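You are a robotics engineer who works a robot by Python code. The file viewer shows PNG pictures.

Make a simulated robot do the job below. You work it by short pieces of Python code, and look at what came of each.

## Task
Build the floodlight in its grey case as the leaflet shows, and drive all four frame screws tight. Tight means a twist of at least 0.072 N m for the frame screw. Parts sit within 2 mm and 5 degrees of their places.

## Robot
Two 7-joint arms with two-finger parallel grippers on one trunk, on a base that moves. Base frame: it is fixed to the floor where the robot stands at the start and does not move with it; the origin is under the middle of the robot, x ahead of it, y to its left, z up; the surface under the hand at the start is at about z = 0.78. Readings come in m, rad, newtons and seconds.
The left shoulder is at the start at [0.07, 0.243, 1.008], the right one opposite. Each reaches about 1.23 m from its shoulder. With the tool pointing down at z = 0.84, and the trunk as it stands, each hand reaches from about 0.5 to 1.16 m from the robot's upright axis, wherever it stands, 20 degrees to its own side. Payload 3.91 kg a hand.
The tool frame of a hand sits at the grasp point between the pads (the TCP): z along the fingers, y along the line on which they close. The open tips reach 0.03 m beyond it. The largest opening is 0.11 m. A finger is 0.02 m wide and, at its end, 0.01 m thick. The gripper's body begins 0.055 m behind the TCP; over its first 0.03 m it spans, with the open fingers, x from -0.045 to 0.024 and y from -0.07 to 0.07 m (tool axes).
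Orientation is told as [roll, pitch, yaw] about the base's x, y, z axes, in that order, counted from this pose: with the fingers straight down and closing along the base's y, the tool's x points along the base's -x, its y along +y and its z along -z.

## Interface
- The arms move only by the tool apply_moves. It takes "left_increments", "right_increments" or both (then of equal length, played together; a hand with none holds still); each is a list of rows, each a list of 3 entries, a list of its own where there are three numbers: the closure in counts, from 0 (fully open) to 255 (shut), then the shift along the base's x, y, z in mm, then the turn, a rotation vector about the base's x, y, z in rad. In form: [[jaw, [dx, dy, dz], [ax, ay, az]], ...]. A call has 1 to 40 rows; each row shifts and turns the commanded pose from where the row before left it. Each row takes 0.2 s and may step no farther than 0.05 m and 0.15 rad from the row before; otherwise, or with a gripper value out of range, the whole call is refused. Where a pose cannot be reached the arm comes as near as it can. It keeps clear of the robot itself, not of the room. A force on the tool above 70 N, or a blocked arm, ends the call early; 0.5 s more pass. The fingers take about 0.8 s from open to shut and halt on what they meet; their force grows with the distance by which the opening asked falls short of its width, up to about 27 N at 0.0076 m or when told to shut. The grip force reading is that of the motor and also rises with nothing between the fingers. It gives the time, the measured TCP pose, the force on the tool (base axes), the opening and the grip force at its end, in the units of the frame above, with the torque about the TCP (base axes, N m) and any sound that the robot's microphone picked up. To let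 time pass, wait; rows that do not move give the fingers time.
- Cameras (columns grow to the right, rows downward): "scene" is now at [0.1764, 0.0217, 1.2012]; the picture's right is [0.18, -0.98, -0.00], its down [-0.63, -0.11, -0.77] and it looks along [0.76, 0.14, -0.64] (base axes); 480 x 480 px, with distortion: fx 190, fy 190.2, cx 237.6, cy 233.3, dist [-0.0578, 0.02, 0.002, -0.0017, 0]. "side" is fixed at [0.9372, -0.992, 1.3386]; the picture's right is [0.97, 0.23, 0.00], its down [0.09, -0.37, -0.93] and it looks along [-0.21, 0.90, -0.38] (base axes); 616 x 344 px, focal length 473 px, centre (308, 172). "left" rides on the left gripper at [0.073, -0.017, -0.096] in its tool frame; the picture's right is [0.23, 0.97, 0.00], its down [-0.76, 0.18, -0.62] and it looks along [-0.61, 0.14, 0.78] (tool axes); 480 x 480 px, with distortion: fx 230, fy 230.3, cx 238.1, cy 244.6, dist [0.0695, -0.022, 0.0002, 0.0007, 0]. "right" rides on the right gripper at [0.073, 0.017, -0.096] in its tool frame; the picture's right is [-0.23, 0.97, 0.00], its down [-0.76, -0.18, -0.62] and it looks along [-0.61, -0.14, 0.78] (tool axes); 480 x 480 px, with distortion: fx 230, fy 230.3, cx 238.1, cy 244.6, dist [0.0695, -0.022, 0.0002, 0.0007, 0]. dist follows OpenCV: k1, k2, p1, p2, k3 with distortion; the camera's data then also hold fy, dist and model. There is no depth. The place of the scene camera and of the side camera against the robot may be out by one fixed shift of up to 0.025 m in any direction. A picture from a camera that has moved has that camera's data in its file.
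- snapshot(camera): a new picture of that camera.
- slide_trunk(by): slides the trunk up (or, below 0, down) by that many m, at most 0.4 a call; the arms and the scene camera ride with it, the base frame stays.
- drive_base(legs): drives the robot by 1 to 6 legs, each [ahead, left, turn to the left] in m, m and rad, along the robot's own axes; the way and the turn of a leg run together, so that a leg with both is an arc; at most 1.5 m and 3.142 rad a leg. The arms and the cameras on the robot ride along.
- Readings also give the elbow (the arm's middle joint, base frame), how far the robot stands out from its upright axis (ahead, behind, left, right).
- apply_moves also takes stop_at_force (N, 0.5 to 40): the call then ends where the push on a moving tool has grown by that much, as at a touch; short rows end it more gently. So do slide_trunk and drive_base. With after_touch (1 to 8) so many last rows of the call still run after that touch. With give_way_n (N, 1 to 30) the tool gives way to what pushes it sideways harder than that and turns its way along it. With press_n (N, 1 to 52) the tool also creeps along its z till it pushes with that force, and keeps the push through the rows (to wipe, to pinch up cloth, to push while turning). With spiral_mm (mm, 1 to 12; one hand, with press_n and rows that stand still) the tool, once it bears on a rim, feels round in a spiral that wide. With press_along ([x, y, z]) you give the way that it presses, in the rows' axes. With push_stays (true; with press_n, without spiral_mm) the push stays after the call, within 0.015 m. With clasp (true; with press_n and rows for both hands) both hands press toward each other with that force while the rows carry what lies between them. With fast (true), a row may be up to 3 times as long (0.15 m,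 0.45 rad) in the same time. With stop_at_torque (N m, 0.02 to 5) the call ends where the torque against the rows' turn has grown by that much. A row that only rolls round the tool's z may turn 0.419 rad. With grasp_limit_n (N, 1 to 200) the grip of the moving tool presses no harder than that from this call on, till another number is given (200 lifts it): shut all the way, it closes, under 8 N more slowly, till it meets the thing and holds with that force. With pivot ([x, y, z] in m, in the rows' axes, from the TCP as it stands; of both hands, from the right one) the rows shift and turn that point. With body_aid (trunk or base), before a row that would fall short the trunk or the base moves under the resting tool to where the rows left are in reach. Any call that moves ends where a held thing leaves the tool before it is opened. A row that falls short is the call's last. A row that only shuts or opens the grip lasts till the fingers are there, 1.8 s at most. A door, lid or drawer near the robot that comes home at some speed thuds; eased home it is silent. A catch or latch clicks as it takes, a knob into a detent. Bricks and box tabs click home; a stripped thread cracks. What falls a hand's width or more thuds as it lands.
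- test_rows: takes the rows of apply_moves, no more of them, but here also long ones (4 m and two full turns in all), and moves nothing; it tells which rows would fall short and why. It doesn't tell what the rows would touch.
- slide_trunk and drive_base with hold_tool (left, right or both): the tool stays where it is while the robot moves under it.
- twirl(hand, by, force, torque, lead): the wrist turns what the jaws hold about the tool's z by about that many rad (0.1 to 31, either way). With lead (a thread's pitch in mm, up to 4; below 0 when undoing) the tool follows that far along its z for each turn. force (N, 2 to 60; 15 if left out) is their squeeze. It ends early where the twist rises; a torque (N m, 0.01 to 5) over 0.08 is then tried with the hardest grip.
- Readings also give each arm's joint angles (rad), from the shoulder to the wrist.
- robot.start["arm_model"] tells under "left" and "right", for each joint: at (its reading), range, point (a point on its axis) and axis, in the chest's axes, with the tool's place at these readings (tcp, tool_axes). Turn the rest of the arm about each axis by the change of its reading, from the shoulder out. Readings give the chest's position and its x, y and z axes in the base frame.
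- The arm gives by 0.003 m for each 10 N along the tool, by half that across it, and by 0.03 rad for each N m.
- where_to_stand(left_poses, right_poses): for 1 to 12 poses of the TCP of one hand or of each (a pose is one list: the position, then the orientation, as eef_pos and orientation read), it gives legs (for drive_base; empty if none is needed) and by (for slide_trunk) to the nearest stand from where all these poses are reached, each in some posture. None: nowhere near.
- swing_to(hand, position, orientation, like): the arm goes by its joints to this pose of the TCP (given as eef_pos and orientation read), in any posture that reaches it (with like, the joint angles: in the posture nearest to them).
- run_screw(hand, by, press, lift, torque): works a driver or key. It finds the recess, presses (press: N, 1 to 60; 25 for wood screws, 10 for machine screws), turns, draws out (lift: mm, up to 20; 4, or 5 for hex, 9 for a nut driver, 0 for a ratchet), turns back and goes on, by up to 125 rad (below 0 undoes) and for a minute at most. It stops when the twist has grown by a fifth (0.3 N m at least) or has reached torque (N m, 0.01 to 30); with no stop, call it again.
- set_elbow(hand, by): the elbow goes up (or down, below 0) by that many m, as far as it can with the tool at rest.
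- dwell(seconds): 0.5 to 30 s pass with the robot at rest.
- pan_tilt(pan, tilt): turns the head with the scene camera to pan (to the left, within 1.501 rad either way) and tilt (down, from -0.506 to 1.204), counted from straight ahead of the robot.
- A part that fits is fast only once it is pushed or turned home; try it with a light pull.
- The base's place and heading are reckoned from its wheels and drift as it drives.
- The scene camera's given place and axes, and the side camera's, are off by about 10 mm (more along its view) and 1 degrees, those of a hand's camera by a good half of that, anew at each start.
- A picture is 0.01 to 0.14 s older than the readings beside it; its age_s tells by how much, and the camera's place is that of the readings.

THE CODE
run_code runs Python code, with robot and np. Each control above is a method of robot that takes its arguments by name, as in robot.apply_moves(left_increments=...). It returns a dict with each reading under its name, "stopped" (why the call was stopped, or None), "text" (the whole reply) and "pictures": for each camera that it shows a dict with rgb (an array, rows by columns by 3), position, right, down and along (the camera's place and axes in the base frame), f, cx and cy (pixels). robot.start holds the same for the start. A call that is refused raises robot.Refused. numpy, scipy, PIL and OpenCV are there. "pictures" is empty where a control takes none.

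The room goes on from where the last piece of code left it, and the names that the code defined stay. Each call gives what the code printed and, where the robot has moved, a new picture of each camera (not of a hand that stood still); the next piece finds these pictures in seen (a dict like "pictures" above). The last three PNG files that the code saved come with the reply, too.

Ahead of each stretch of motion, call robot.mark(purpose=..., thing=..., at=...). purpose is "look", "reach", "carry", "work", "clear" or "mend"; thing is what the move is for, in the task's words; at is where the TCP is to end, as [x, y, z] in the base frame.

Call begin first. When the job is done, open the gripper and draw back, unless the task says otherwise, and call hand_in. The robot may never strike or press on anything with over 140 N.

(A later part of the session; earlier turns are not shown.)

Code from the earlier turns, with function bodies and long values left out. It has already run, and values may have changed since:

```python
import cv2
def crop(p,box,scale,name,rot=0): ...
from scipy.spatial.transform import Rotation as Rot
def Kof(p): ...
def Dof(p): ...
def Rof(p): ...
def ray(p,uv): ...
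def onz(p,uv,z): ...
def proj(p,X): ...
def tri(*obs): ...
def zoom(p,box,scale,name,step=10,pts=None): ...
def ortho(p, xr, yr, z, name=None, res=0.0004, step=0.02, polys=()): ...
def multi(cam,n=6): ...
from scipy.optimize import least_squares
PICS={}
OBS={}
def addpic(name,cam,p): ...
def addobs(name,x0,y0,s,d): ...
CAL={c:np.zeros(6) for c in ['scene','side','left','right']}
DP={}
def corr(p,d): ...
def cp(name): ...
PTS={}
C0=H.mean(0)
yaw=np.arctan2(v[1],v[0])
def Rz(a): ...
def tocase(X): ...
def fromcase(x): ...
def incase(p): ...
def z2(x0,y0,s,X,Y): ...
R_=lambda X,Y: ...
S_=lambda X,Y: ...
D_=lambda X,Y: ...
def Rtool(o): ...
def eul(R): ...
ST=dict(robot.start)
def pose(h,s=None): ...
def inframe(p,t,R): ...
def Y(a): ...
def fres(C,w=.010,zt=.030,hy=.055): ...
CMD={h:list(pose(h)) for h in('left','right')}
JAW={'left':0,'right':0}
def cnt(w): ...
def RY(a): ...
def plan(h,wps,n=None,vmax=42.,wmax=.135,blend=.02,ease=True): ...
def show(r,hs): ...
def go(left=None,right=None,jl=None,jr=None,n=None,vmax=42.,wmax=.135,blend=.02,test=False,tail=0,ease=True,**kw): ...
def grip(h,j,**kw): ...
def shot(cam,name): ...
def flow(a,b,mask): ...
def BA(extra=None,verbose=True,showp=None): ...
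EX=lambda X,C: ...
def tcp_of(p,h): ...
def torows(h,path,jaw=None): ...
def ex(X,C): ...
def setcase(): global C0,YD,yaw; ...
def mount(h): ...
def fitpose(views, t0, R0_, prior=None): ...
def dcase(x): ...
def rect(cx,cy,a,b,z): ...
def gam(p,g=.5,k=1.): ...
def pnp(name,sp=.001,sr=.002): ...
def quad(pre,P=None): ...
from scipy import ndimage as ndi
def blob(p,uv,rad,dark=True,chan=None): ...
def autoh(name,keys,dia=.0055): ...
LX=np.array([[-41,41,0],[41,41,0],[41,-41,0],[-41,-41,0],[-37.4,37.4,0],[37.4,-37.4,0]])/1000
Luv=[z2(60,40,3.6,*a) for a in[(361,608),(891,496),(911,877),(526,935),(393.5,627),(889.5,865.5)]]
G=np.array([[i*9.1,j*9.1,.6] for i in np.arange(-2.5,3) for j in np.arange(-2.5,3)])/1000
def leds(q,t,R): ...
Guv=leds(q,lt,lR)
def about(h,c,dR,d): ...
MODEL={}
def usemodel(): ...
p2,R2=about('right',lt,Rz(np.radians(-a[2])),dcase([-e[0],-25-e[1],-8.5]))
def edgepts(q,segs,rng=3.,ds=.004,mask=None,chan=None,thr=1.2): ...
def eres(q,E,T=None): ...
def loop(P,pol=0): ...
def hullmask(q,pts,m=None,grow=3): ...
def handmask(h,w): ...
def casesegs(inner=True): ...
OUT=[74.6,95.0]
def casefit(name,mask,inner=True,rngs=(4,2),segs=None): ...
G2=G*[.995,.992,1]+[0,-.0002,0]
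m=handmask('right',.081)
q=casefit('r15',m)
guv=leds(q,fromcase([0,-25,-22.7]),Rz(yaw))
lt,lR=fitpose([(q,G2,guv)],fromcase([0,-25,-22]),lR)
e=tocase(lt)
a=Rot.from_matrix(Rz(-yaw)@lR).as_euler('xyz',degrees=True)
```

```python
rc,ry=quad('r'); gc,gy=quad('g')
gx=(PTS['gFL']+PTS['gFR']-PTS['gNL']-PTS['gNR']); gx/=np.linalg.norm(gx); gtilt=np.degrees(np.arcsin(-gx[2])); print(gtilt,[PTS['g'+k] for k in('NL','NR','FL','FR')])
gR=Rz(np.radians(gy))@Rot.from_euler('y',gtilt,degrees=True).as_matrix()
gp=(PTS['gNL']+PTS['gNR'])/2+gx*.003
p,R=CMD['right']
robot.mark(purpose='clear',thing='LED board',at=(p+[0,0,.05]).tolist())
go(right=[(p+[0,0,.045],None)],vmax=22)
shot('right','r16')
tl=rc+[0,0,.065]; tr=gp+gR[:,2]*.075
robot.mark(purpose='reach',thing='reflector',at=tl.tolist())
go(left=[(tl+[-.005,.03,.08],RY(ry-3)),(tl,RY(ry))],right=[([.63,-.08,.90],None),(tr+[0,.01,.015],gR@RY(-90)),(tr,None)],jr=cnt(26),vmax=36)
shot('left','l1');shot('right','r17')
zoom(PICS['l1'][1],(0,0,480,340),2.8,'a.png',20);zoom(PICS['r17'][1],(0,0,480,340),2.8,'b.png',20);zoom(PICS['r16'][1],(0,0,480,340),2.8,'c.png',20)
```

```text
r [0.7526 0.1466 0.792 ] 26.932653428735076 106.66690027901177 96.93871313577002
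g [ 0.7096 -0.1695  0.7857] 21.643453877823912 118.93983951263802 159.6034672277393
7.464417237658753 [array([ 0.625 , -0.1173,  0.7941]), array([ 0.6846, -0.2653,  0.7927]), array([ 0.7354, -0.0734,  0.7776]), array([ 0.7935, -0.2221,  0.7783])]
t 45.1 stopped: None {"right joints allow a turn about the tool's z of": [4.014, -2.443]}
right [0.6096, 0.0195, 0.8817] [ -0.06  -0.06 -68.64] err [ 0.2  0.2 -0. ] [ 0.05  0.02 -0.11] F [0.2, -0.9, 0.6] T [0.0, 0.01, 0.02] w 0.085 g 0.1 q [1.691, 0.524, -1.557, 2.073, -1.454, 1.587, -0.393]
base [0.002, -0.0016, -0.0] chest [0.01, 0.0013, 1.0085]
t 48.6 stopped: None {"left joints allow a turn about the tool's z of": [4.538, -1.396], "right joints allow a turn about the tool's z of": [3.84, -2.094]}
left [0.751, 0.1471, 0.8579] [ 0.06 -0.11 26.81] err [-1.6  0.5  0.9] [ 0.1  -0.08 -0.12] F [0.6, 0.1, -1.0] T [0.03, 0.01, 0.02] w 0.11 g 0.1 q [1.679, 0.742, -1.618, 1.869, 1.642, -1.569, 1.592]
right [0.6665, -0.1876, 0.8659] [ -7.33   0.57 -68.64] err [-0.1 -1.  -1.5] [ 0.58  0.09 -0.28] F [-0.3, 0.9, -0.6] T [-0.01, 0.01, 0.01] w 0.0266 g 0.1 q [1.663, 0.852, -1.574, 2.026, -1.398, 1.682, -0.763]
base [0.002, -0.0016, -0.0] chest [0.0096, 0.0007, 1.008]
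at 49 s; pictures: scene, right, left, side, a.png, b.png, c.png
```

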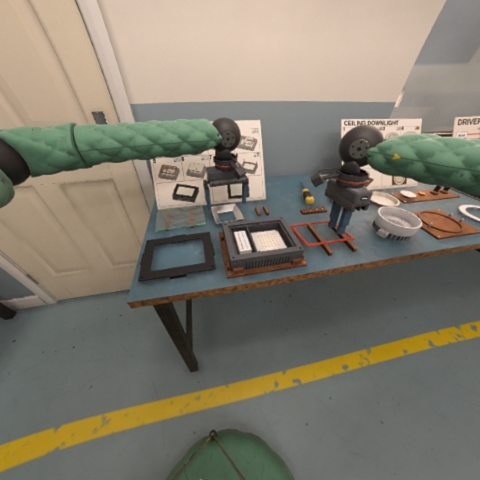

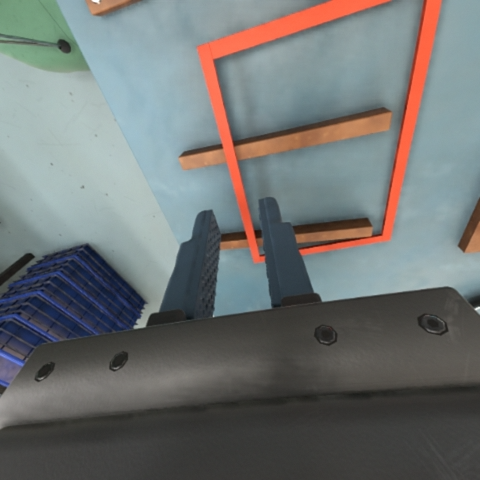

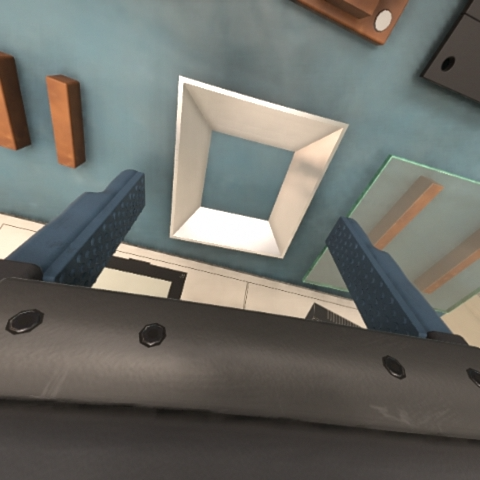

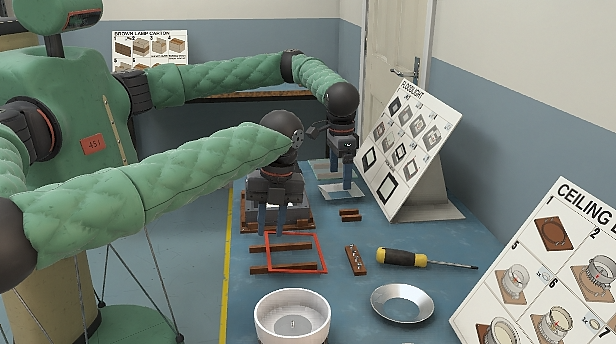

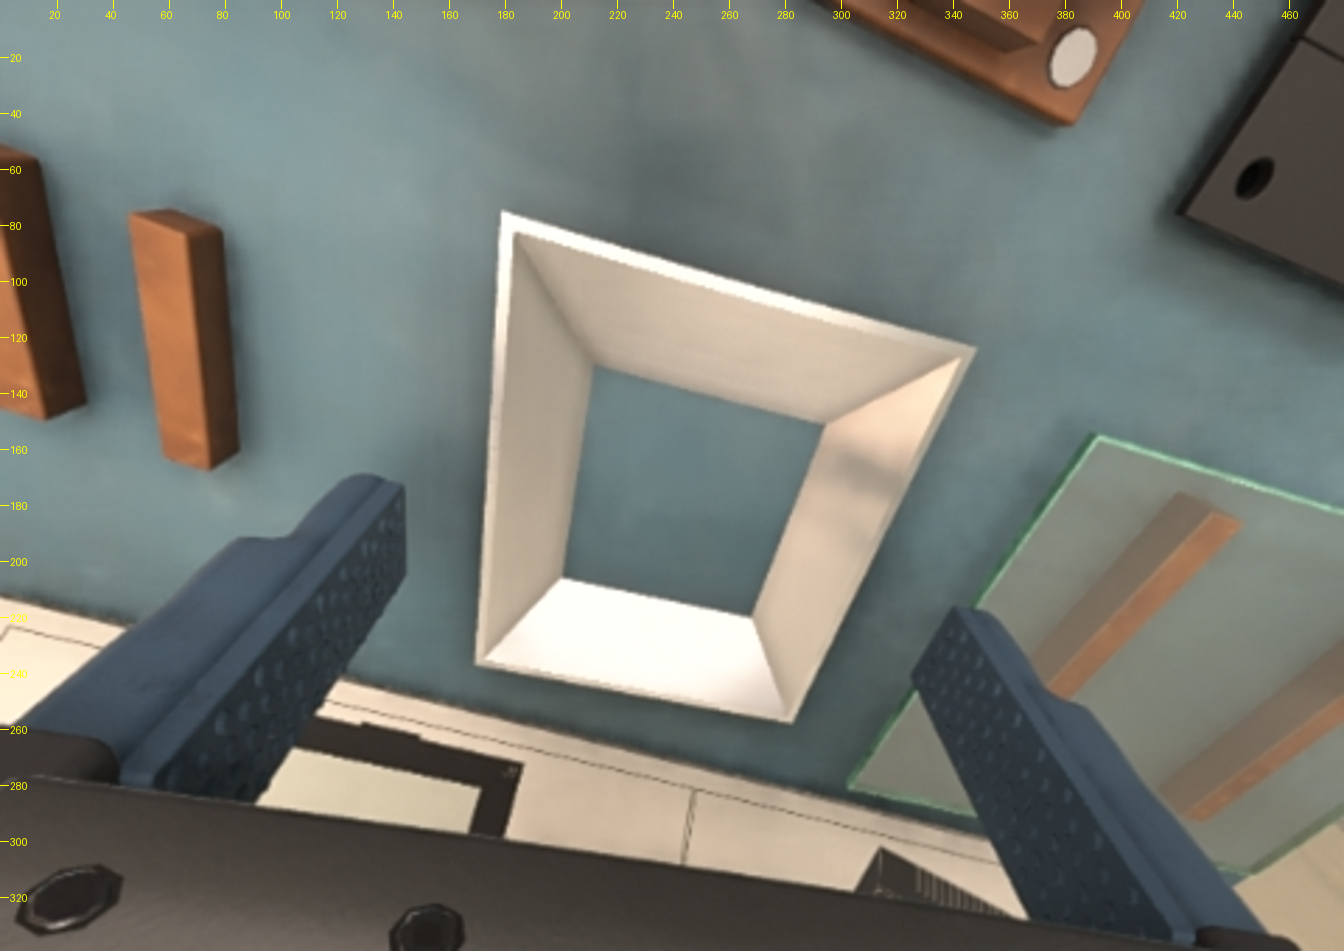

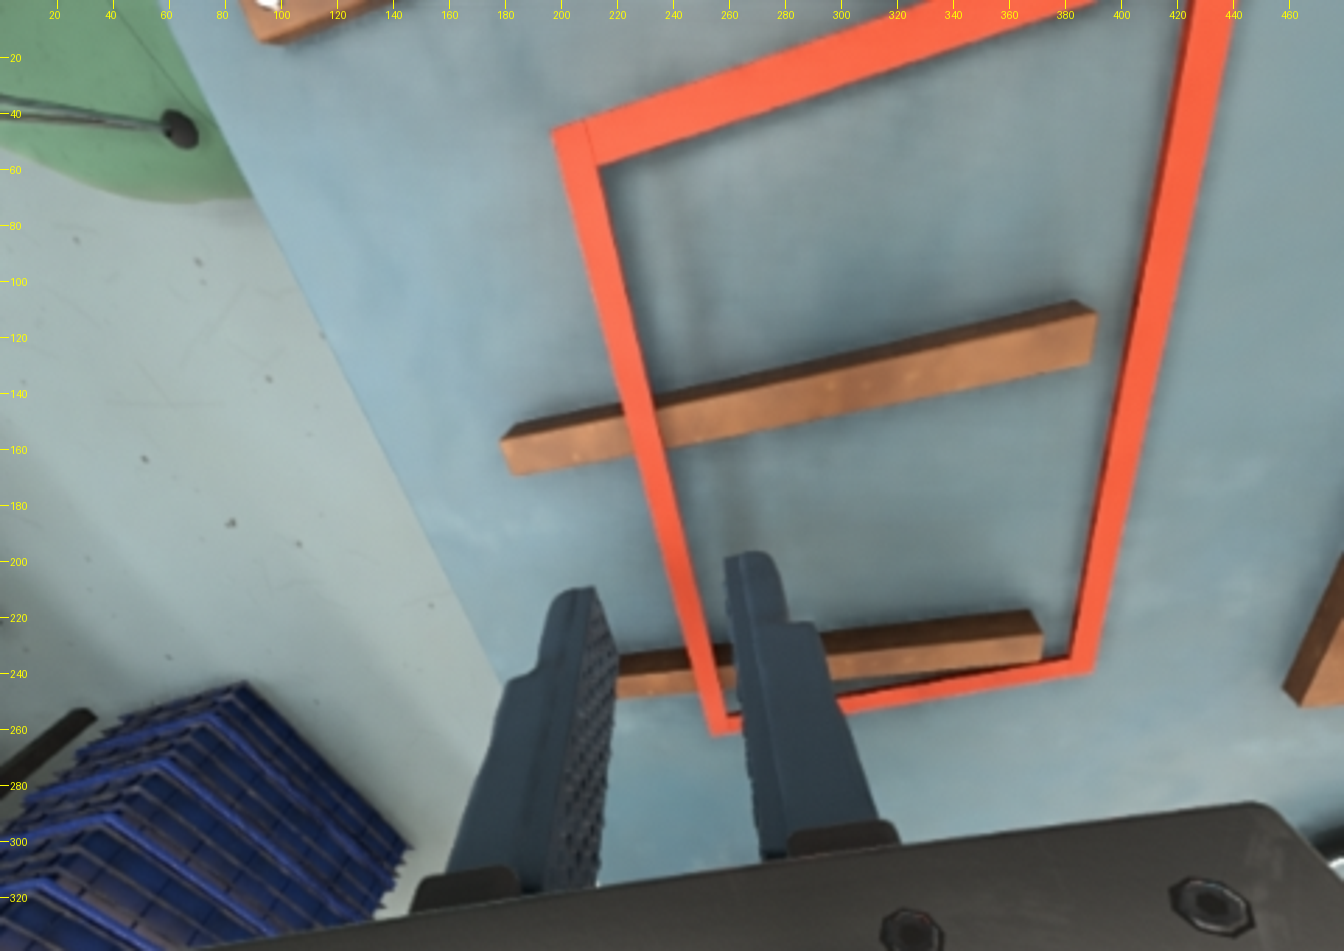

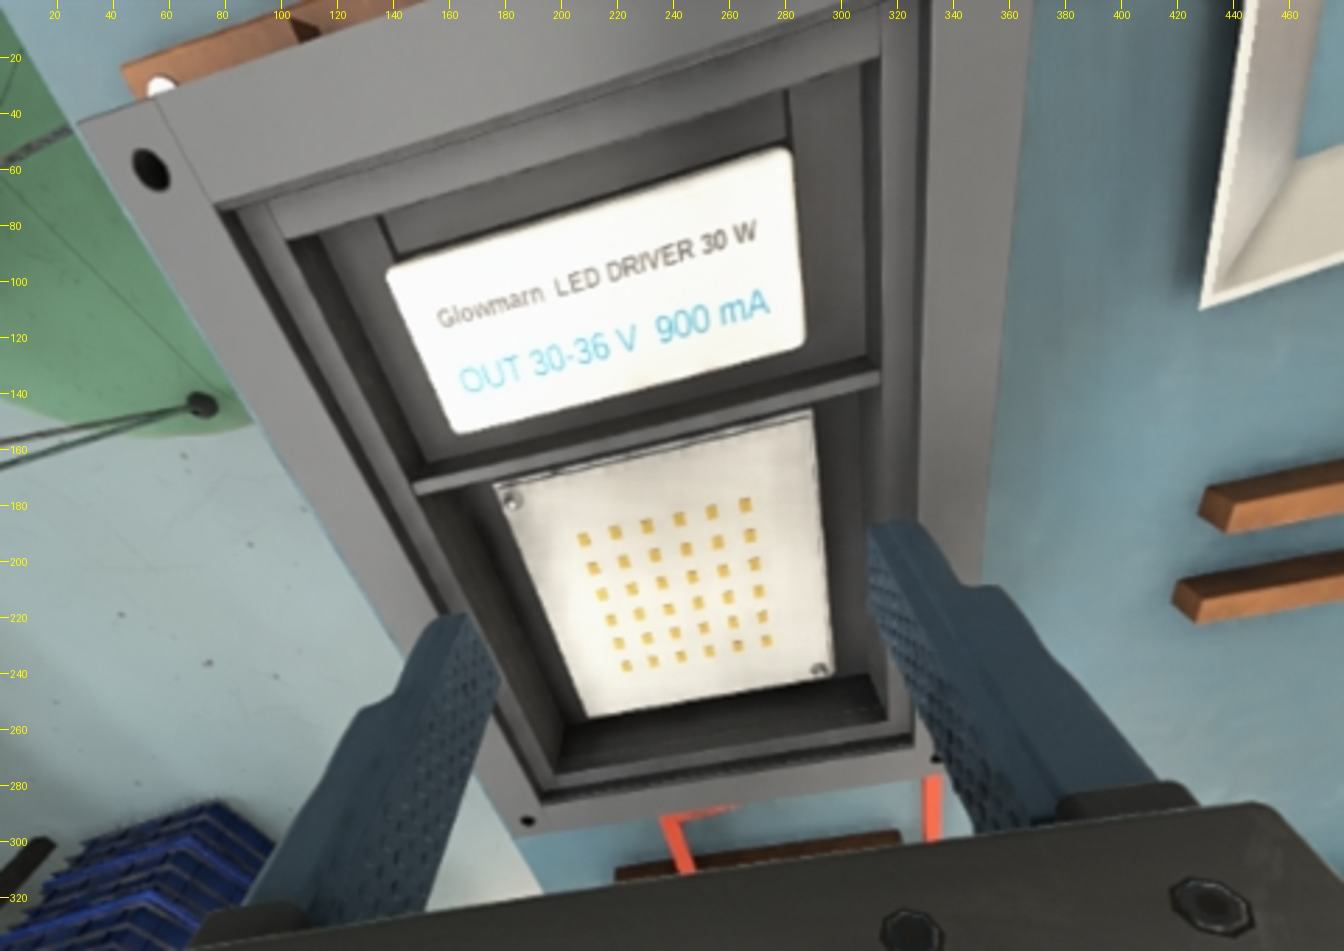

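```python
import time
addobs('l1',0,0,2.8,dict(rNR=(502,210),rNL=(979,348),rFL=(792,723),rFR=(475,664),jFL=(1073,57.5),glNR=(1097,436),glFR=(848,788),fhFR=(1254.5,178),fFR=(1183,214)))
addobs('scene0',130,180,5.5,dict(fhFR=(431,294)));OBS.pop(('scene0','fhFR'))
addobs('r17',0,0,2.8,dict(gNL=(550,132),gNR=(714,737),gFR=(1094,671)))
addobs('r16',0,0,2.8,dict(hNL=(151.5,169.5),hNR=(527.5,821),rNR=(1199,310),cNL=(215,206),iNL=(287,241),iFL=(881,57),iNR=(552,776),iFR=(887,720),cNR=(540,806),cFR=(915,745)))
t0=time.time();BA(EX,showp=('r','g','f'));setcase();usemodel();print(time.time()-t0)
rc,ry=quad('r');quad('gl');quad('g')
t,R=tcp_of(cp('l1'),'left'); print(t,np.degrees(eul(R)),(t-CMD['left'][0])*1000)
for a in((594,365),(826,424),(752,618),(562,577)): print((onz(cp('l1'),z2(0,0,2.8,*a),.776)-rc)@Rz(np.radians(ry))*1000)
```

```text
l1 rms 0.11 [] [-1.2 -2.  -0.2  0.5 -1.3 -0.5]
left0 rms 0.30 [] [-1.  -0.2  0.   1.2 -0.9 -0.7]
r1 rms 0.10 [] [ 0.7  0.2 -0.2 -2.2 -0.3 -0.7]
r10 rms 0.22 [] [ 0.7 -0.   0.  -1.6 -0.   0.6]
r12 rms 0.11 [] [-0.5 -0.2 -0.5  0.5 -1.3  0.6]
r13 rms 0.34 [('iNR', [-0.9, 0.1])] [ 0.9  0.1 -0.2  0.3 -0.6  0.8]
r16 rms 0.26 [] [-1.  -0.2 -0.  -0.6  0.7  0.5]
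r17 rms 0.14 [] [-0.4 -0.   0.1  0.3 -1.1  1.2]
r2 rms 0.10 [] [-0.  -0.1  0.   0.3  0.7 -0.5]
r3 rms 0.12 [] [ 0.7 -1.5 -0.3  1.8  1.3  0.5]
r5 rms 0.28 [('cFR', [0.3, -0.8]), ('iNL', [-0.7, 0.8])] [ 0.3  0.7  0.3 -0.4  1.6 -0.4]
r6 rms 0.19 [] [-0.3  0.2 -0.1 -0.4  0.6 -0.4]
r7 rms 0.13 [] [ 0.1  0.3 -0.8  0.5  0.7 -0.9]
r8 rms 0.21 [] [ 0.2  0.  -0.5  0.5 -2.4 -1.1]
r9 rms 0.21 [] [ 0.1 -1.   0.2  0.4 -0.3  0.3]
right0 rms 0.18 [] [ 0.  -0.4 -0.4  1.2  0.7 -0.7]
scene0 rms 0.35 [('glFR', [-0.8, -0.9]), ('jNL', [-0.4, -1.1])] [ 0.   0.   0.  -0.1  0.2  0.1]
side0 rms 0.27 [] [ 0.   0.  -0.  -0.  -0.2 -0. ]
scene [13.4  8.7 44.6 -5.5 11.1  4.2] +- [1.7 1.8 1.5 3.3 3.3 2.7]
side [  9.3  18.7 -12.4  -2.8  -9.5  -0.7] +- [2.4 2.2 2.4 2.6 2.8 2.8]
left [-3.7 -0.4 12.3  1.3  1.3 -8.8] +- [0.3 0.4 0.4 2.5 2.3 1.8]
right [ 0.2 -3.2  4.1 -0.4 -3.3  1. ] +- [0.3 0.3 0.4 1.5 1.5 1.3]
fFL [573.8 354.  787. ] [1.  1.4 0.8]
fFR [646.4 177.8 786.9] [0.5 0.5 0.8]
fNR [507.6 121.  787. ] [0.5 0.4 0.8]
fhNR [511.5 131.2 787. ] [0.5 0.4 0.8]
gFL [735.4 -73.1 778.1] [0.4 0.4 0.6]
gFR [ 793.7 -221.1  778.9] [0.5 0.6 0.6]
gNL [ 625.2 -117.2  794.5] [0.4 0.5 0.8]
gNR [ 684.6 -265.1  793.5] [0.5 0.7 0.7]
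glFL [720.1 392.9 793.8] [0.8 0.8 0.8]
glFR [785.3 248.  793.7] [0.5 0.6 0.7]
glNL [612.  345.  793.9] [1.1 1.3 0.8]
glNR [677.2 200.2 793.8] [0.4 0.5 0.7]
rFL [778.3 213.9 792.2] [0.5 0.5 0.6]
rFR [822.3 127.7 792.3] [0.4 0.3 0.6]
rNL [683.3 166.  792.2] [0.4 0.3 0.6]
rNR [727.1  79.6 792.4] [0.3 0.3 0.5]
case [0.6084 0.0188 0.8277] 21.03798420268562 0.13457408863452203 0.17472545019744212
9.69357705116272
r [0.7528 0.1468 0.7923] 26.860413227600105 106.53510071856414 96.77044079042773
gl [0.6986 0.2965 0.7938] 24.08182133363808 118.26546652875619 158.79223744984245
g [ 0.7097 -0.1691  0.7863] 21.77132860272917 119.18019895863894 159.19656641389633
[0.7505 0.1448 0.856 ] [-0.0908 -0.1699 26.8145] [-2.091  -1.816  -1.0413]
[-28.2101 -28.8013 -16.2622]
[-28.5877  28.8163 -16.2622]
[ 28.9834  28.9376 -16.2622]
[ 28.7949 -28.8891 -16.2622]
at 49 s; pictures: none, as the robot has not moved
```

```python
OFF={'left':t-CMD['left'][0]}
tg=rc+[0,0,.0268]-OFF['left']
robot.mark(purpose='reach',thing='reflector',at=tg.tolist())
r=go(left=[(tg+[0,0,.02],RY(ry)),(tg,None)],vmax=8,blend=.004,stop_at_force=5)
shot('left','l2'); q=cp('l2')
RS=lambda c,R:loop(rect(0,0,53.25,48.4,0)/1000@R.T+c)
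q=casefit('l2',handmask('left',.11),segs=loop(rect(0,0,53.25,48.4,0)/1000@Rz(np.radians(ry)).T+rc,1),rngs=(6,2))
t,R=tcp_of(q,'left'); print((t-rc)@Rz(np.radians(ry))*1000,np.degrees(eul(R)))
zoom(q,(0,0,480,340),2.8,'a.png',20,pts=proj(q,[PTS['r'+k] for k in('NL','NR','FL','FR')]))
```

```text
t 50.8 stopped: None {"left joints allow a turn about the tool's z of": [4.538, -1.396]}
left [0.7531, 0.1482, 0.8207] [ 0.06 -0.11 26.81] err [-1.7 -0.4  0.6] [ 0.1  -0.08 -0.05] F [0.6, 0.5, 0.5] T [0.0, 0.02, -0.02] w 0.11 g 0.1 q [1.651, 0.744, -1.648, 1.866, 1.609, -1.529, 1.588]
base [0.002, -0.0016, -0.0] chest [0.0106, -0.0007, 1.0054]
l2 97 med 0.08 [-2.7 -0.3 -0.2  0.7  1.   0.3]
[ 0.0005 -0.49   28.0961] [ 0.0962  0.0032 26.8183]
at 51 s; pictures: scene, left, side, a.png
```

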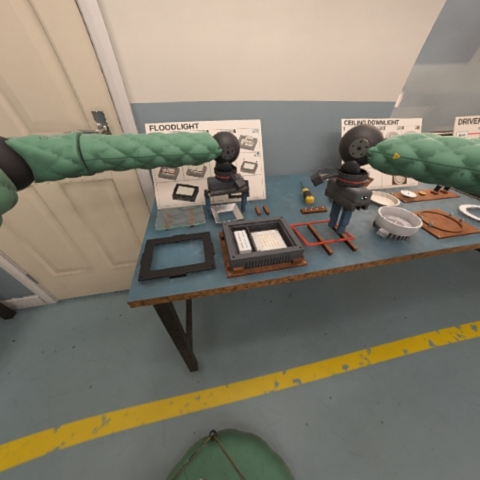

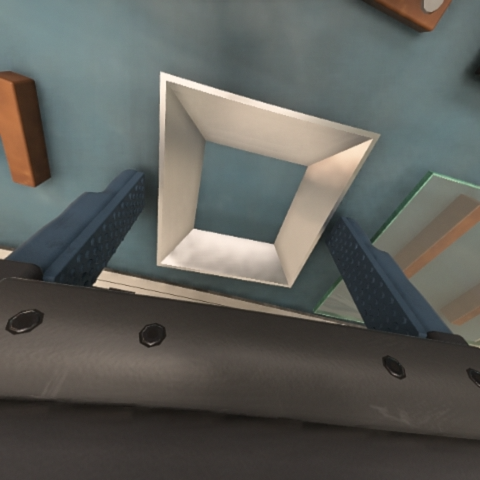

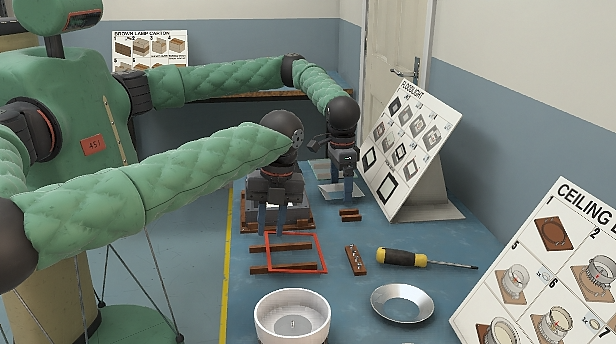

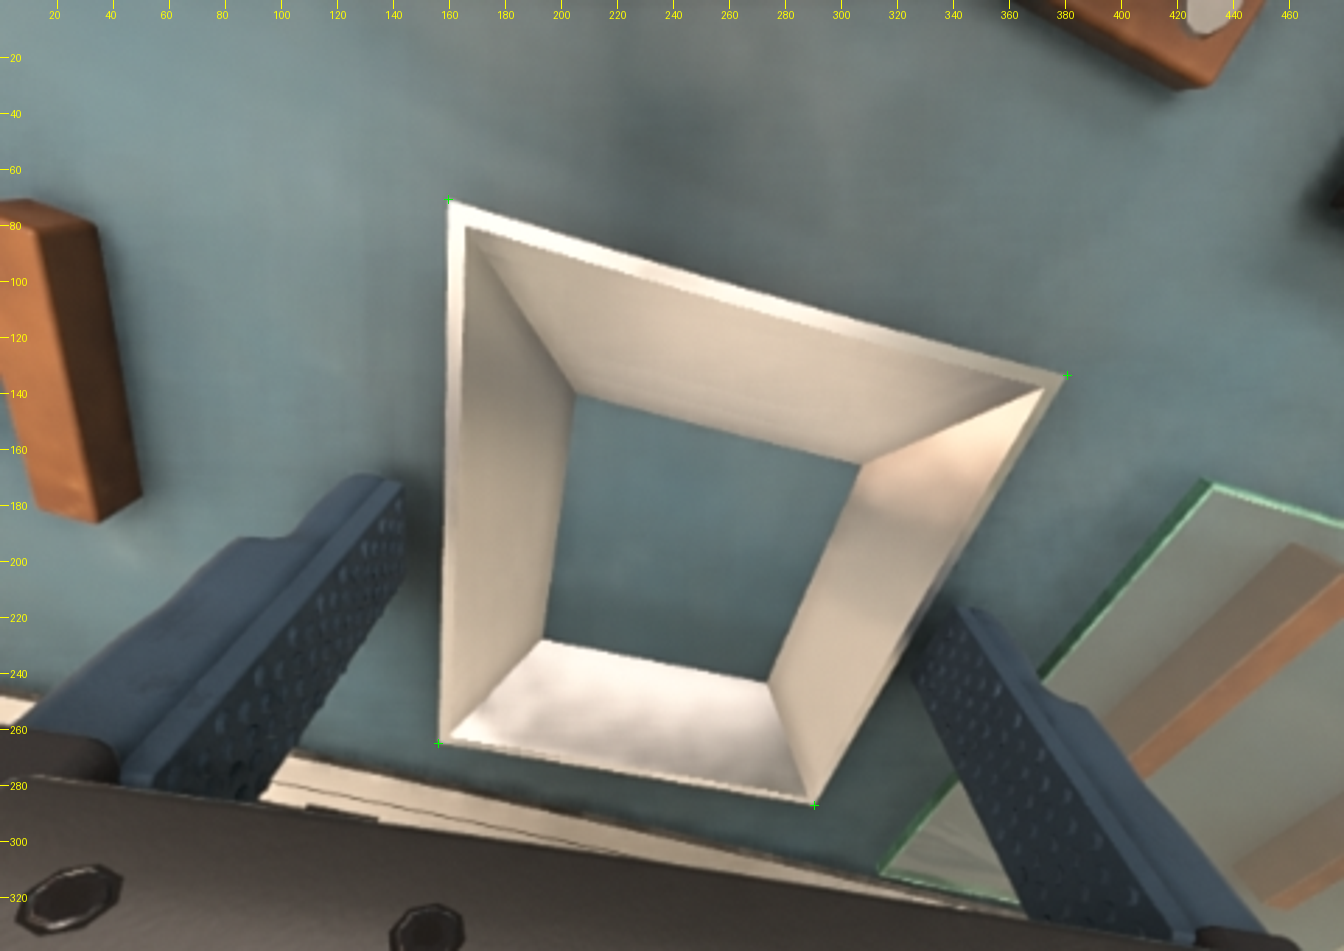

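```python
def shiftgrip(h,d,j,**kw):
    d=np.array(d,float)
    r=robot.apply_moves(**{h+'_increments':[[float(JAW[h]),d.tolist(),[0,0,0]],[float(j),[0,0,0],[0,0,0]]]},**kw); ST.update(r); JAW[h]=j; CMD[h][0]=CMD[h][0]+d/1000; show(r,[h]); return r
r=shiftgrip('left',[-.2,.4,-1.4],255,grasp_limit_n=10)
assert .093<r['left_width']<.099
shot('left','l3')
tg=fromcase([0,-25,43])-OFF['left']; p=CMD['left'][0]
print(np.linalg.norm(tg-CMD['right'][0]))
W=[([p[0],p[1],.885],None),([.69,.07,.90],RY(YD+2)),(tg+[0,0,.025],RY(YD)),(tg,None)]
go(left=W,vmax=30,blend=.015,test=True)
```

```text
t 52.9 stopped: None {"left joints allow a turn about the tool's z of": [4.538, -1.396]}
left [0.7528, 0.1473, 0.8201] [ 0.11 -0.06 26.81] err [-1.8 -1.7  1.4] [ 0.13  0.   -0.05] F [0.6, -0.4, 1.4] T [0.05, -0.04, 0.0] w 0.0955 g 8.4 q [1.649, 0.742, -1.648, 1.864, 1.609, -1.531, 1.588]
base [0.002, -0.0016, -0.0] chest [0.0105, -0.0007, 1.0055]
0.18988565981864863
12 rows: every row is in reach
at 53 s; pictures: scene, left, side
```

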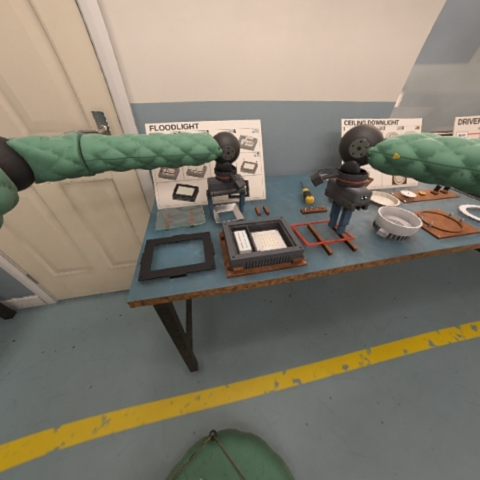

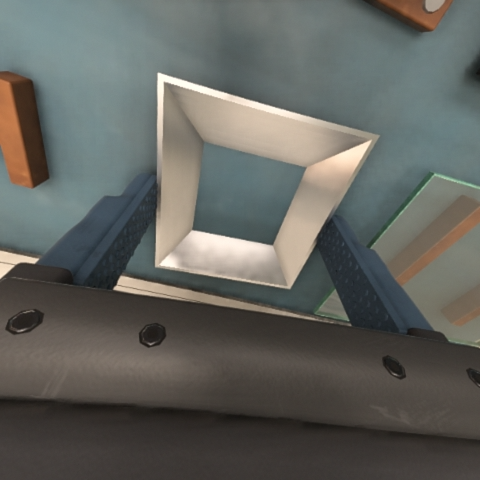

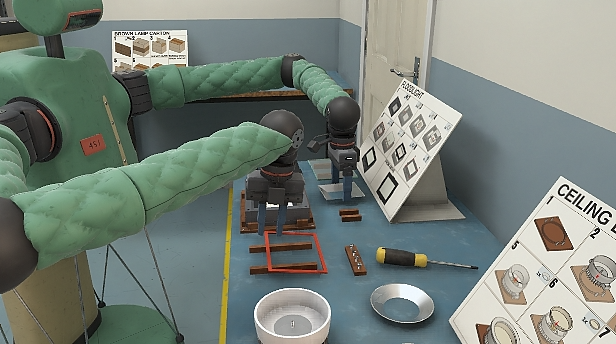

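```python
shot('scene','s3'); q=incase(cp('s3')); o,d=ray(q,(311.5,177)); X=(o+d*(0.025-o[0])/d[0])*1000; print(X)
assert X[1]<-105
robot.mark(purpose='carry',thing='reflector',at=tg.tolist())
go(left=W,vmax=30,blend=.015)
shot('left','l4');zoom(PICS['l4'][1],(0,0,480,340),2.8,'a.png',20,pts=proj(cp('l4'),[PTS[k] for k in MODEL]))
```

```text
[  25.     -129.2356  145.2643]
t 56.6 stopped: None {"left joints allow a turn about the tool's z of": [4.887, -1.047]}
left [0.6184, -0.0012, 0.8738] [ 0.46  0.11 20.86] err [-1.1  1.5  2.1] [ 0.39  0.27 -0.18] F [-0.6, -0.4, -0.3] T [-0.02, -0.01, 0.01] w 0.0955 g 8.2 q [1.709, 0.553, -1.593, 2.073, 1.693, -1.562, 1.883]
base [0.002, -0.0016, -0.0] chest [0.0098, -0.0018, 1.006]
at 57 s; pictures: scene, left, side, a.png
```

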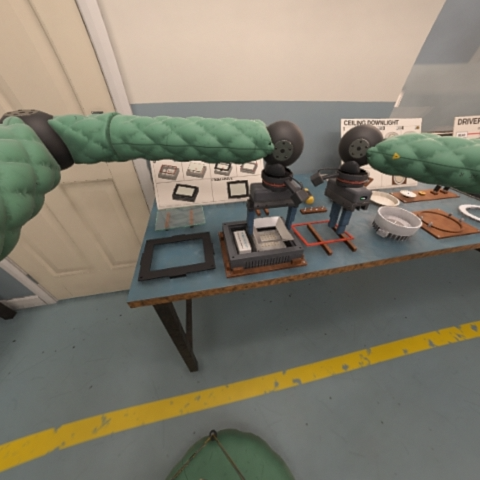

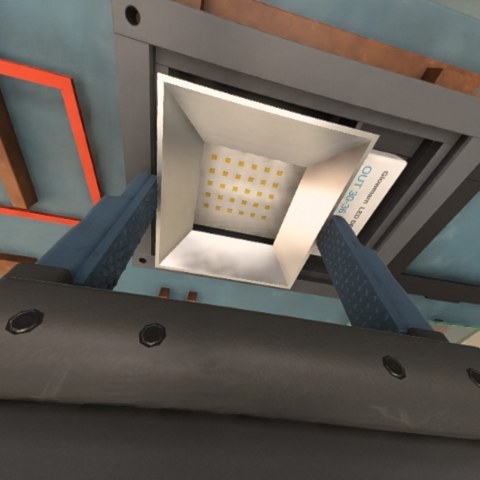

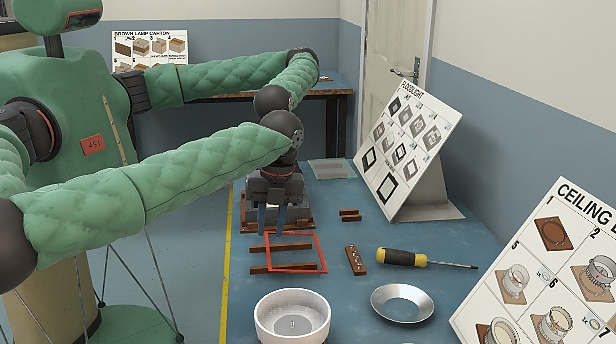

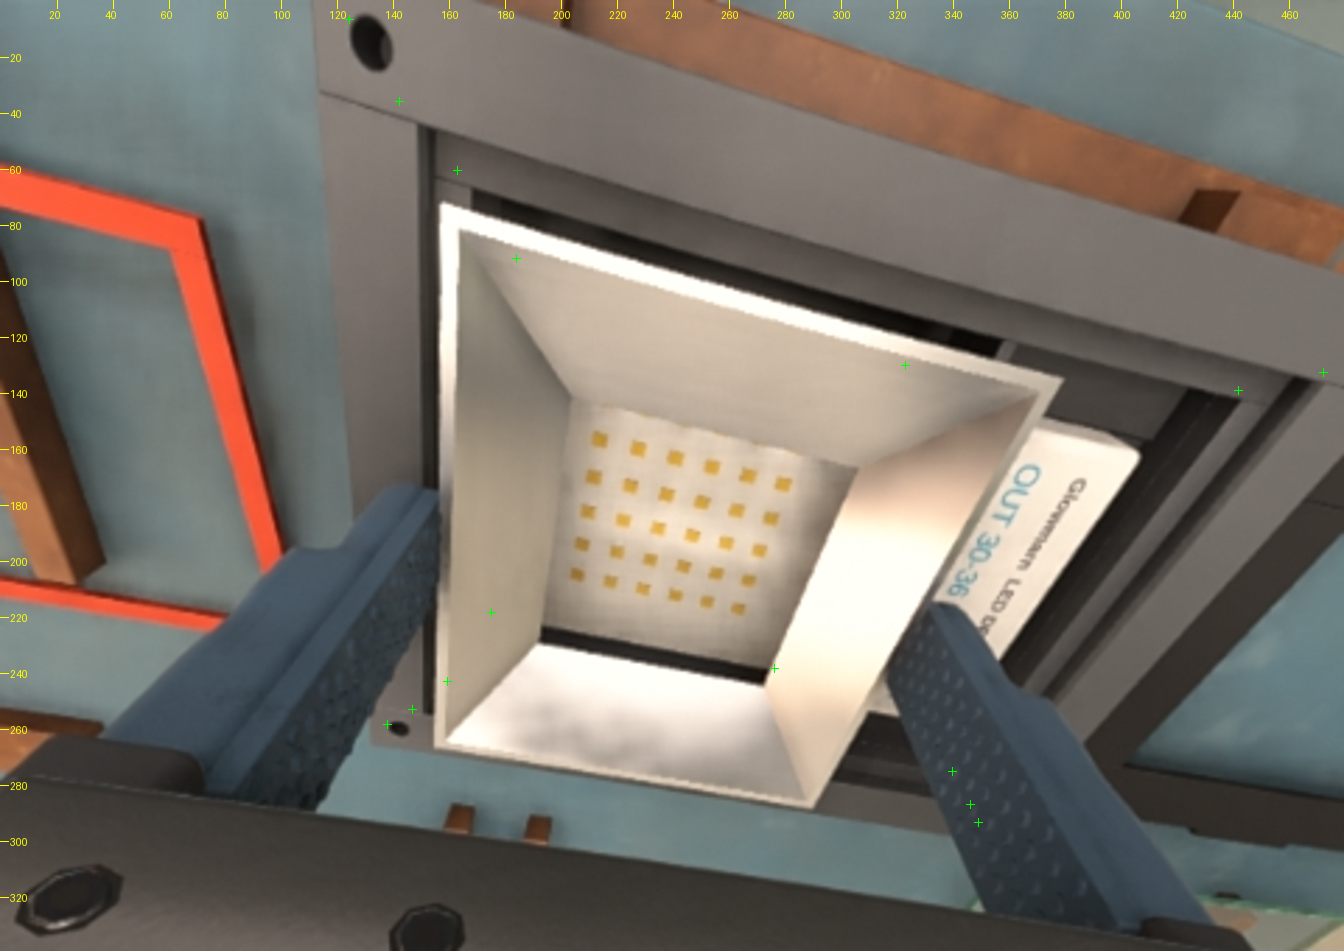

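```python
addobs('l4',0,0,2.8,dict(hNR=(371.5,43),hFR=(398.5,728.5),cNR=(417,123),cFR=(423,712),cNL=(1322,380),iNL=(1242,398),gNL=(197,217)))
SP=[.003]
def casefit(name,mask,inner=True,rngs=(4,2),segs=None,chan=None):
    c,p=PICS[name]; ks=[k for (n,k) in OBS if n==name and k in PTS]
    for rg in rngs:
        E=edgepts(cp(name),casesegs(inner) if segs is None else segs,rg,mask=mask,chan=chan)
        def f(d):
            q=corr(p,CAL[c]+d); r=[eres(q,E)/.5,d/np.array([SP[0]]*3+[.003]*3)]
            if ks: r.append(((proj(q,[PTS[k] for k in ks])-np.array([OBS[(name,k)] for k in ks]))/.25).ravel())
            return np.concatenate(r)
        DP[name]=least_squares(f,DP.get(name,np.zeros(6)),x_scale=.001,loss='cauchy',f_scale=1.5).x
    print(name,len(E),'med',np.median(abs(eres(cp(name),E))).round(2),np.round(DP[name]*1000,1)); return cp(name)
def objfit(qs,segs,t,R,masks,rngs=(4,2),chan=None,prior=None):
    t00,R00=t,R
    for rg in rngs:
        Es=[edgepts(q,[(R@s[0]+t,R@s[1]+t)+tuple(s[2:]) for s in sg],rg,mask=m,chan=chan) for q,m,sg in zip(qs,masks,segs)]
        def f(x):
            dR=Rot.from_rotvec(x[3:]).as_matrix(); r=[eres(q,E,lambda X:(X-t)@dR.T+t+x[:3])/.5 for q,E in zip(qs,Es)]
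            if prior is not None: r.append(np.r_[t+x[:3]-t00,Rot.from_matrix(dR@R@R00.T).as_rotvec()]/np.array(prior))
            return np.concatenate(r)
        s=least_squares(f,np.zeros(6),x_scale=.001,loss='cauchy',f_scale=1.5); t=t+s.x[:3]; R=Rot.from_rotvec(s.x[3:]).as_matrix()@R
    print('obj',[len(E) for E in Es],'med',(np.median(abs(s.fun))*.5).round(2),'in case',np.round(tocase(t),2),np.round(Rot.from_matrix(Rz(-yaw)@R).as_euler('xyz',degrees=True),2)); return t,R
OUT=[75.2,95.3]
q=pnp('l4',.004,.003)
Ruv=[z2(0,0,2.8,*a) for a in[(1065,378),(813,809),(435,747),(441,201)]]
RX=rect(0,0,53.25,48.4,0)/1000
mr=handmask('left',.096); cv2.fillConvexPoly(mr,np.array(Ruv).astype('i4'),1); mr=cv2.dilate(mr,np.ones((9,9)))
q=casefit('l4',mr,rngs=(2,))
ot,oR=fitpose([(q,RX,Ruv)],fromcase([0,-25,15]),Rz(yaw))
ot,oR=objfit([q],[loop(RX,1)],ot,oR,[None],(2,))
t,R=tcp_of(q,'left'); print(tocase(t),np.degrees(eul(R)),(t-CMD['left'][0])*1000)
```

```text
l4 pnp [-2.3 -1.2 -2.1 -2.2  1.   3.2] {'hNR': 0.8, 'hFR': 0.3, 'cNR': 0.6, 'cFR': 0.5, 'cNL': 0.4, 'iNL': 0.9, 'gNL': 0.8}
l4 193 med 0.27 [-1.6 -1.1 -2.  -0.1 -2.7 -0.4]
fit rms px 0.05205464747247763
obj [83] med 0.07 in case [ -0.05 -24.62  18.56] [-0.15 -0.11 -0.21]
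[ -0.3921 -24.5471  45.4883] [ 0.2306  0.005  20.7389] [-2.6195 -1.5341  1.447 ]
at 57 s; pictures: none, as the robot has not moved
```

```python
p2,R2=about('left',ot,Rz(np.radians(.2)),dcase([0,-.2,-15]))
robot.mark(purpose='carry',thing='reflector',at=p2.tolist())
r=go(left=[(p2,R2)],vmax=3,stop_at_force=3)
shot('left','l5'); DP['l5']=DP['l4'].copy()
autoh('l5',['hFR']); q=casefit('l5',mr,rngs=(5,3,2))
ot,oR=fitpose([(q,RX,Ruv)],fromcase([0,-25,15]),Rz(yaw))
ot,oR=objfit([q],[loop(RX,1)],ot,oR,[None],(2,))
t,R=tcp_of(q,'left'); print(tocase(t),np.degrees(eul(R)),(t-CMD['left'][0])*1000)
zoom(q,(0,0,480,340),2.8,'a.png',20,pts=proj(q,[PTS[k] for k in MODEL]))
```

```text
t 58.4 stopped: stopped in row 7 (left hand): the force on the tool changed by as much as was asked; the commanded pose now lies on the row's line, as far along as the tool got {"left joints allow a turn about the tool's z of": [4.887, -1.047], 'stopped in row 7 (left hand)': "the force on the tool changed by as much as was asked; the commanded pose now lies on the row's line, as far along as the tool got"}
left [0.6184, -0.0019, 0.8617] [ 0.06  0.06 20.97] err [0. 0. 0.] [0. 0. 0.] F [0.4, 0.6, 2.1] T [-0.05, -0.05, 0.0] w 0.0955 g 8.2 q [1.693, 0.553, -1.6, 2.077, 1.67, -1.552, 1.885]
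base [0.002, -0.0016, -0.0] chest [0.0098, -0.0018, 1.006]
hFR [137.7 271.3] [1.2 1.3] 3.1
l5 169 med 0.24 [-2.4 -1.5 -1.4  0.4 -3.5  0.5]
fit rms px 0.05205464747245993
obj [93] med 0.06 in case [  0.15 -25.48   6.07] [-0.25 -0.14 -0.2 ]
[ -0.206 -25.31   33.068] [ 0.0483  0.0022 20.7473] [-1.0997 -2.988  -0.9342]
at 58 s; pictures: scene, left, side, a.png
```

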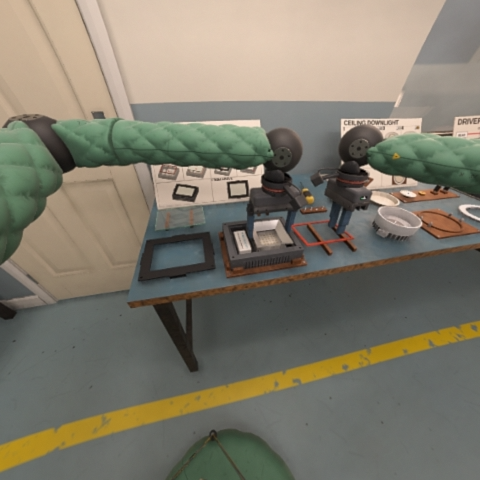

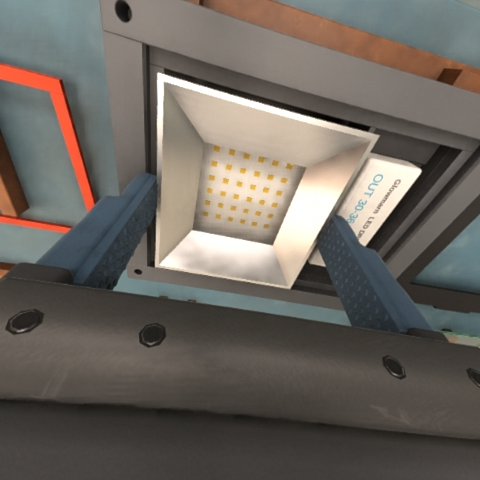

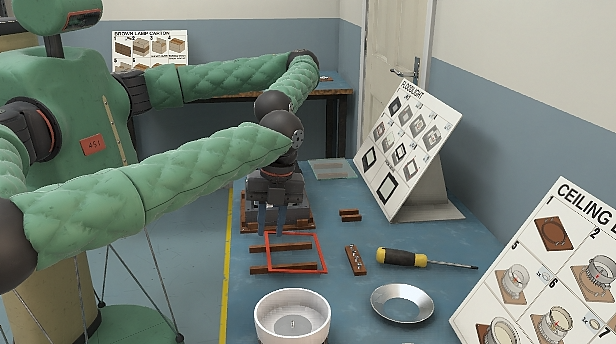

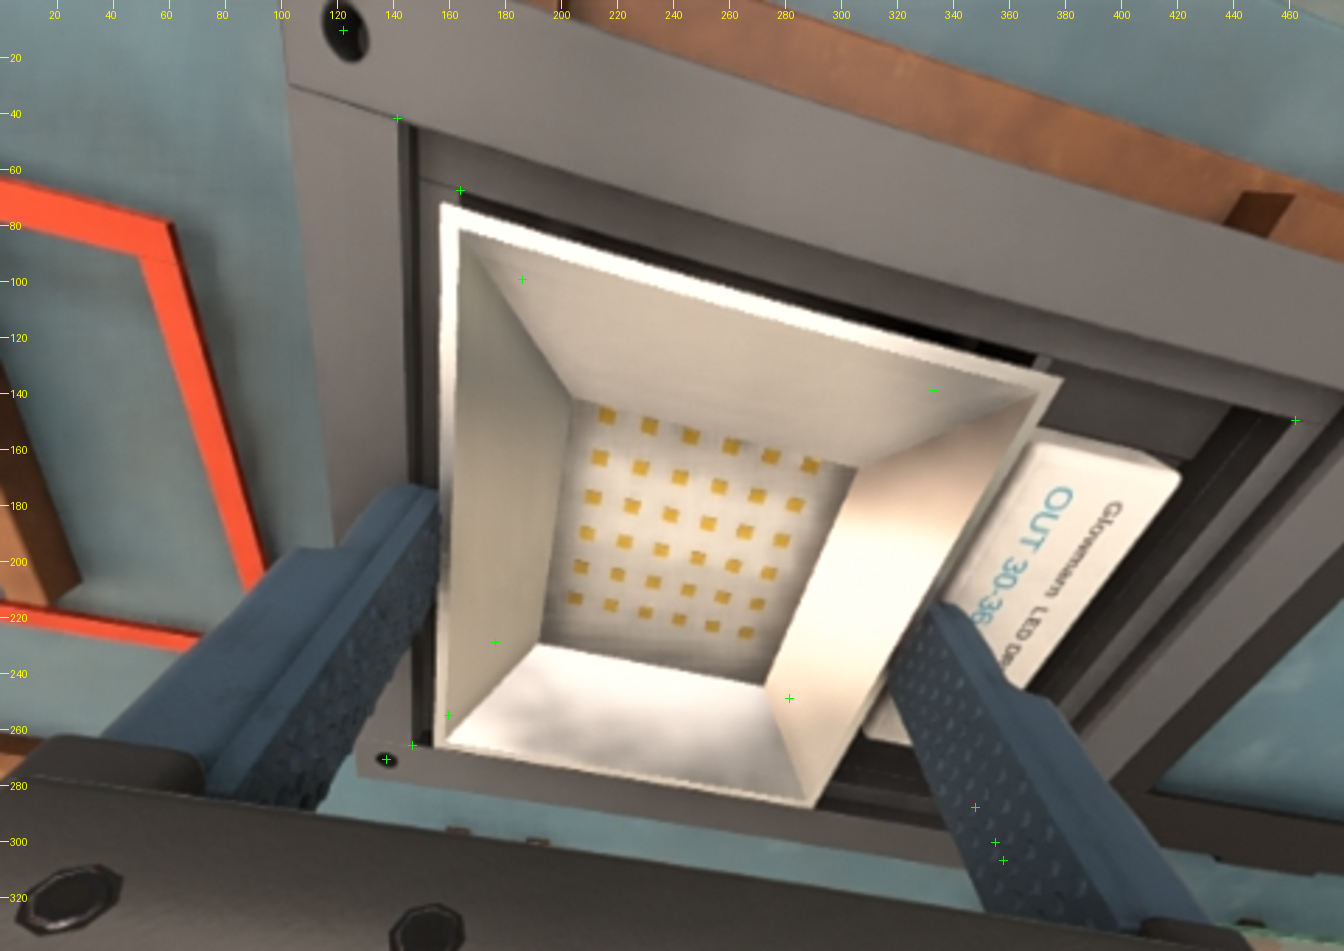

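```python
robot.mark(purpose='clear',thing='reflector',at=CMD['left'][0].tolist())
r=shiftgrip('left',dcase([0,.6,.8])*1000,cnt(104),grasp_limit_n=200)
shot('left','l6'); DP['l6']=DP['l5'].copy()
autoh('l6',['hFR']); q=casefit('l6',handmask('left',.104),inner=False,rngs=(4,2))
ot,oR=objfit([q],[loop(RX,1)],fromcase([0,-25,-7]),Rz(yaw),[handmask('left',.104)],(4,2))
zoom(q,(0,0,480,340),2.8,'a.png',20,pts=proj(q,RX@oR.T+ot))
```

```text
t 59.1 stopped: None {"left joints allow a turn about the tool's z of": [4.887, -1.047]}
left [0.6179, -0.0013, 0.8622] [ 0.34  0.06 21.2 ] err [-0.3  0.  -0.3] [0.27 0.1  0.23] F [0.6, 0.0, 0.3] T [0.0, 0.0, -0.01] w 0.1043 g 0.1 q [1.695, 0.553, -1.6, 2.075, 1.676, -1.553, 1.89]
base [0.002, -0.0016, -0.0] chest [0.0098, -0.0019, 1.006]
hFR [137.8 269.8] [-0.2 -0.4] 3.1
l6 220 med 0.25 [-2.5 -1.6 -2.2 -2.5 -0.7  1. ]
obj [96] med 0.11 in case [ -0.15 -25.55  -5.96] [-0.43 -2.05  0.01]
at 59 s; pictures: scene, left, side, a.png
```

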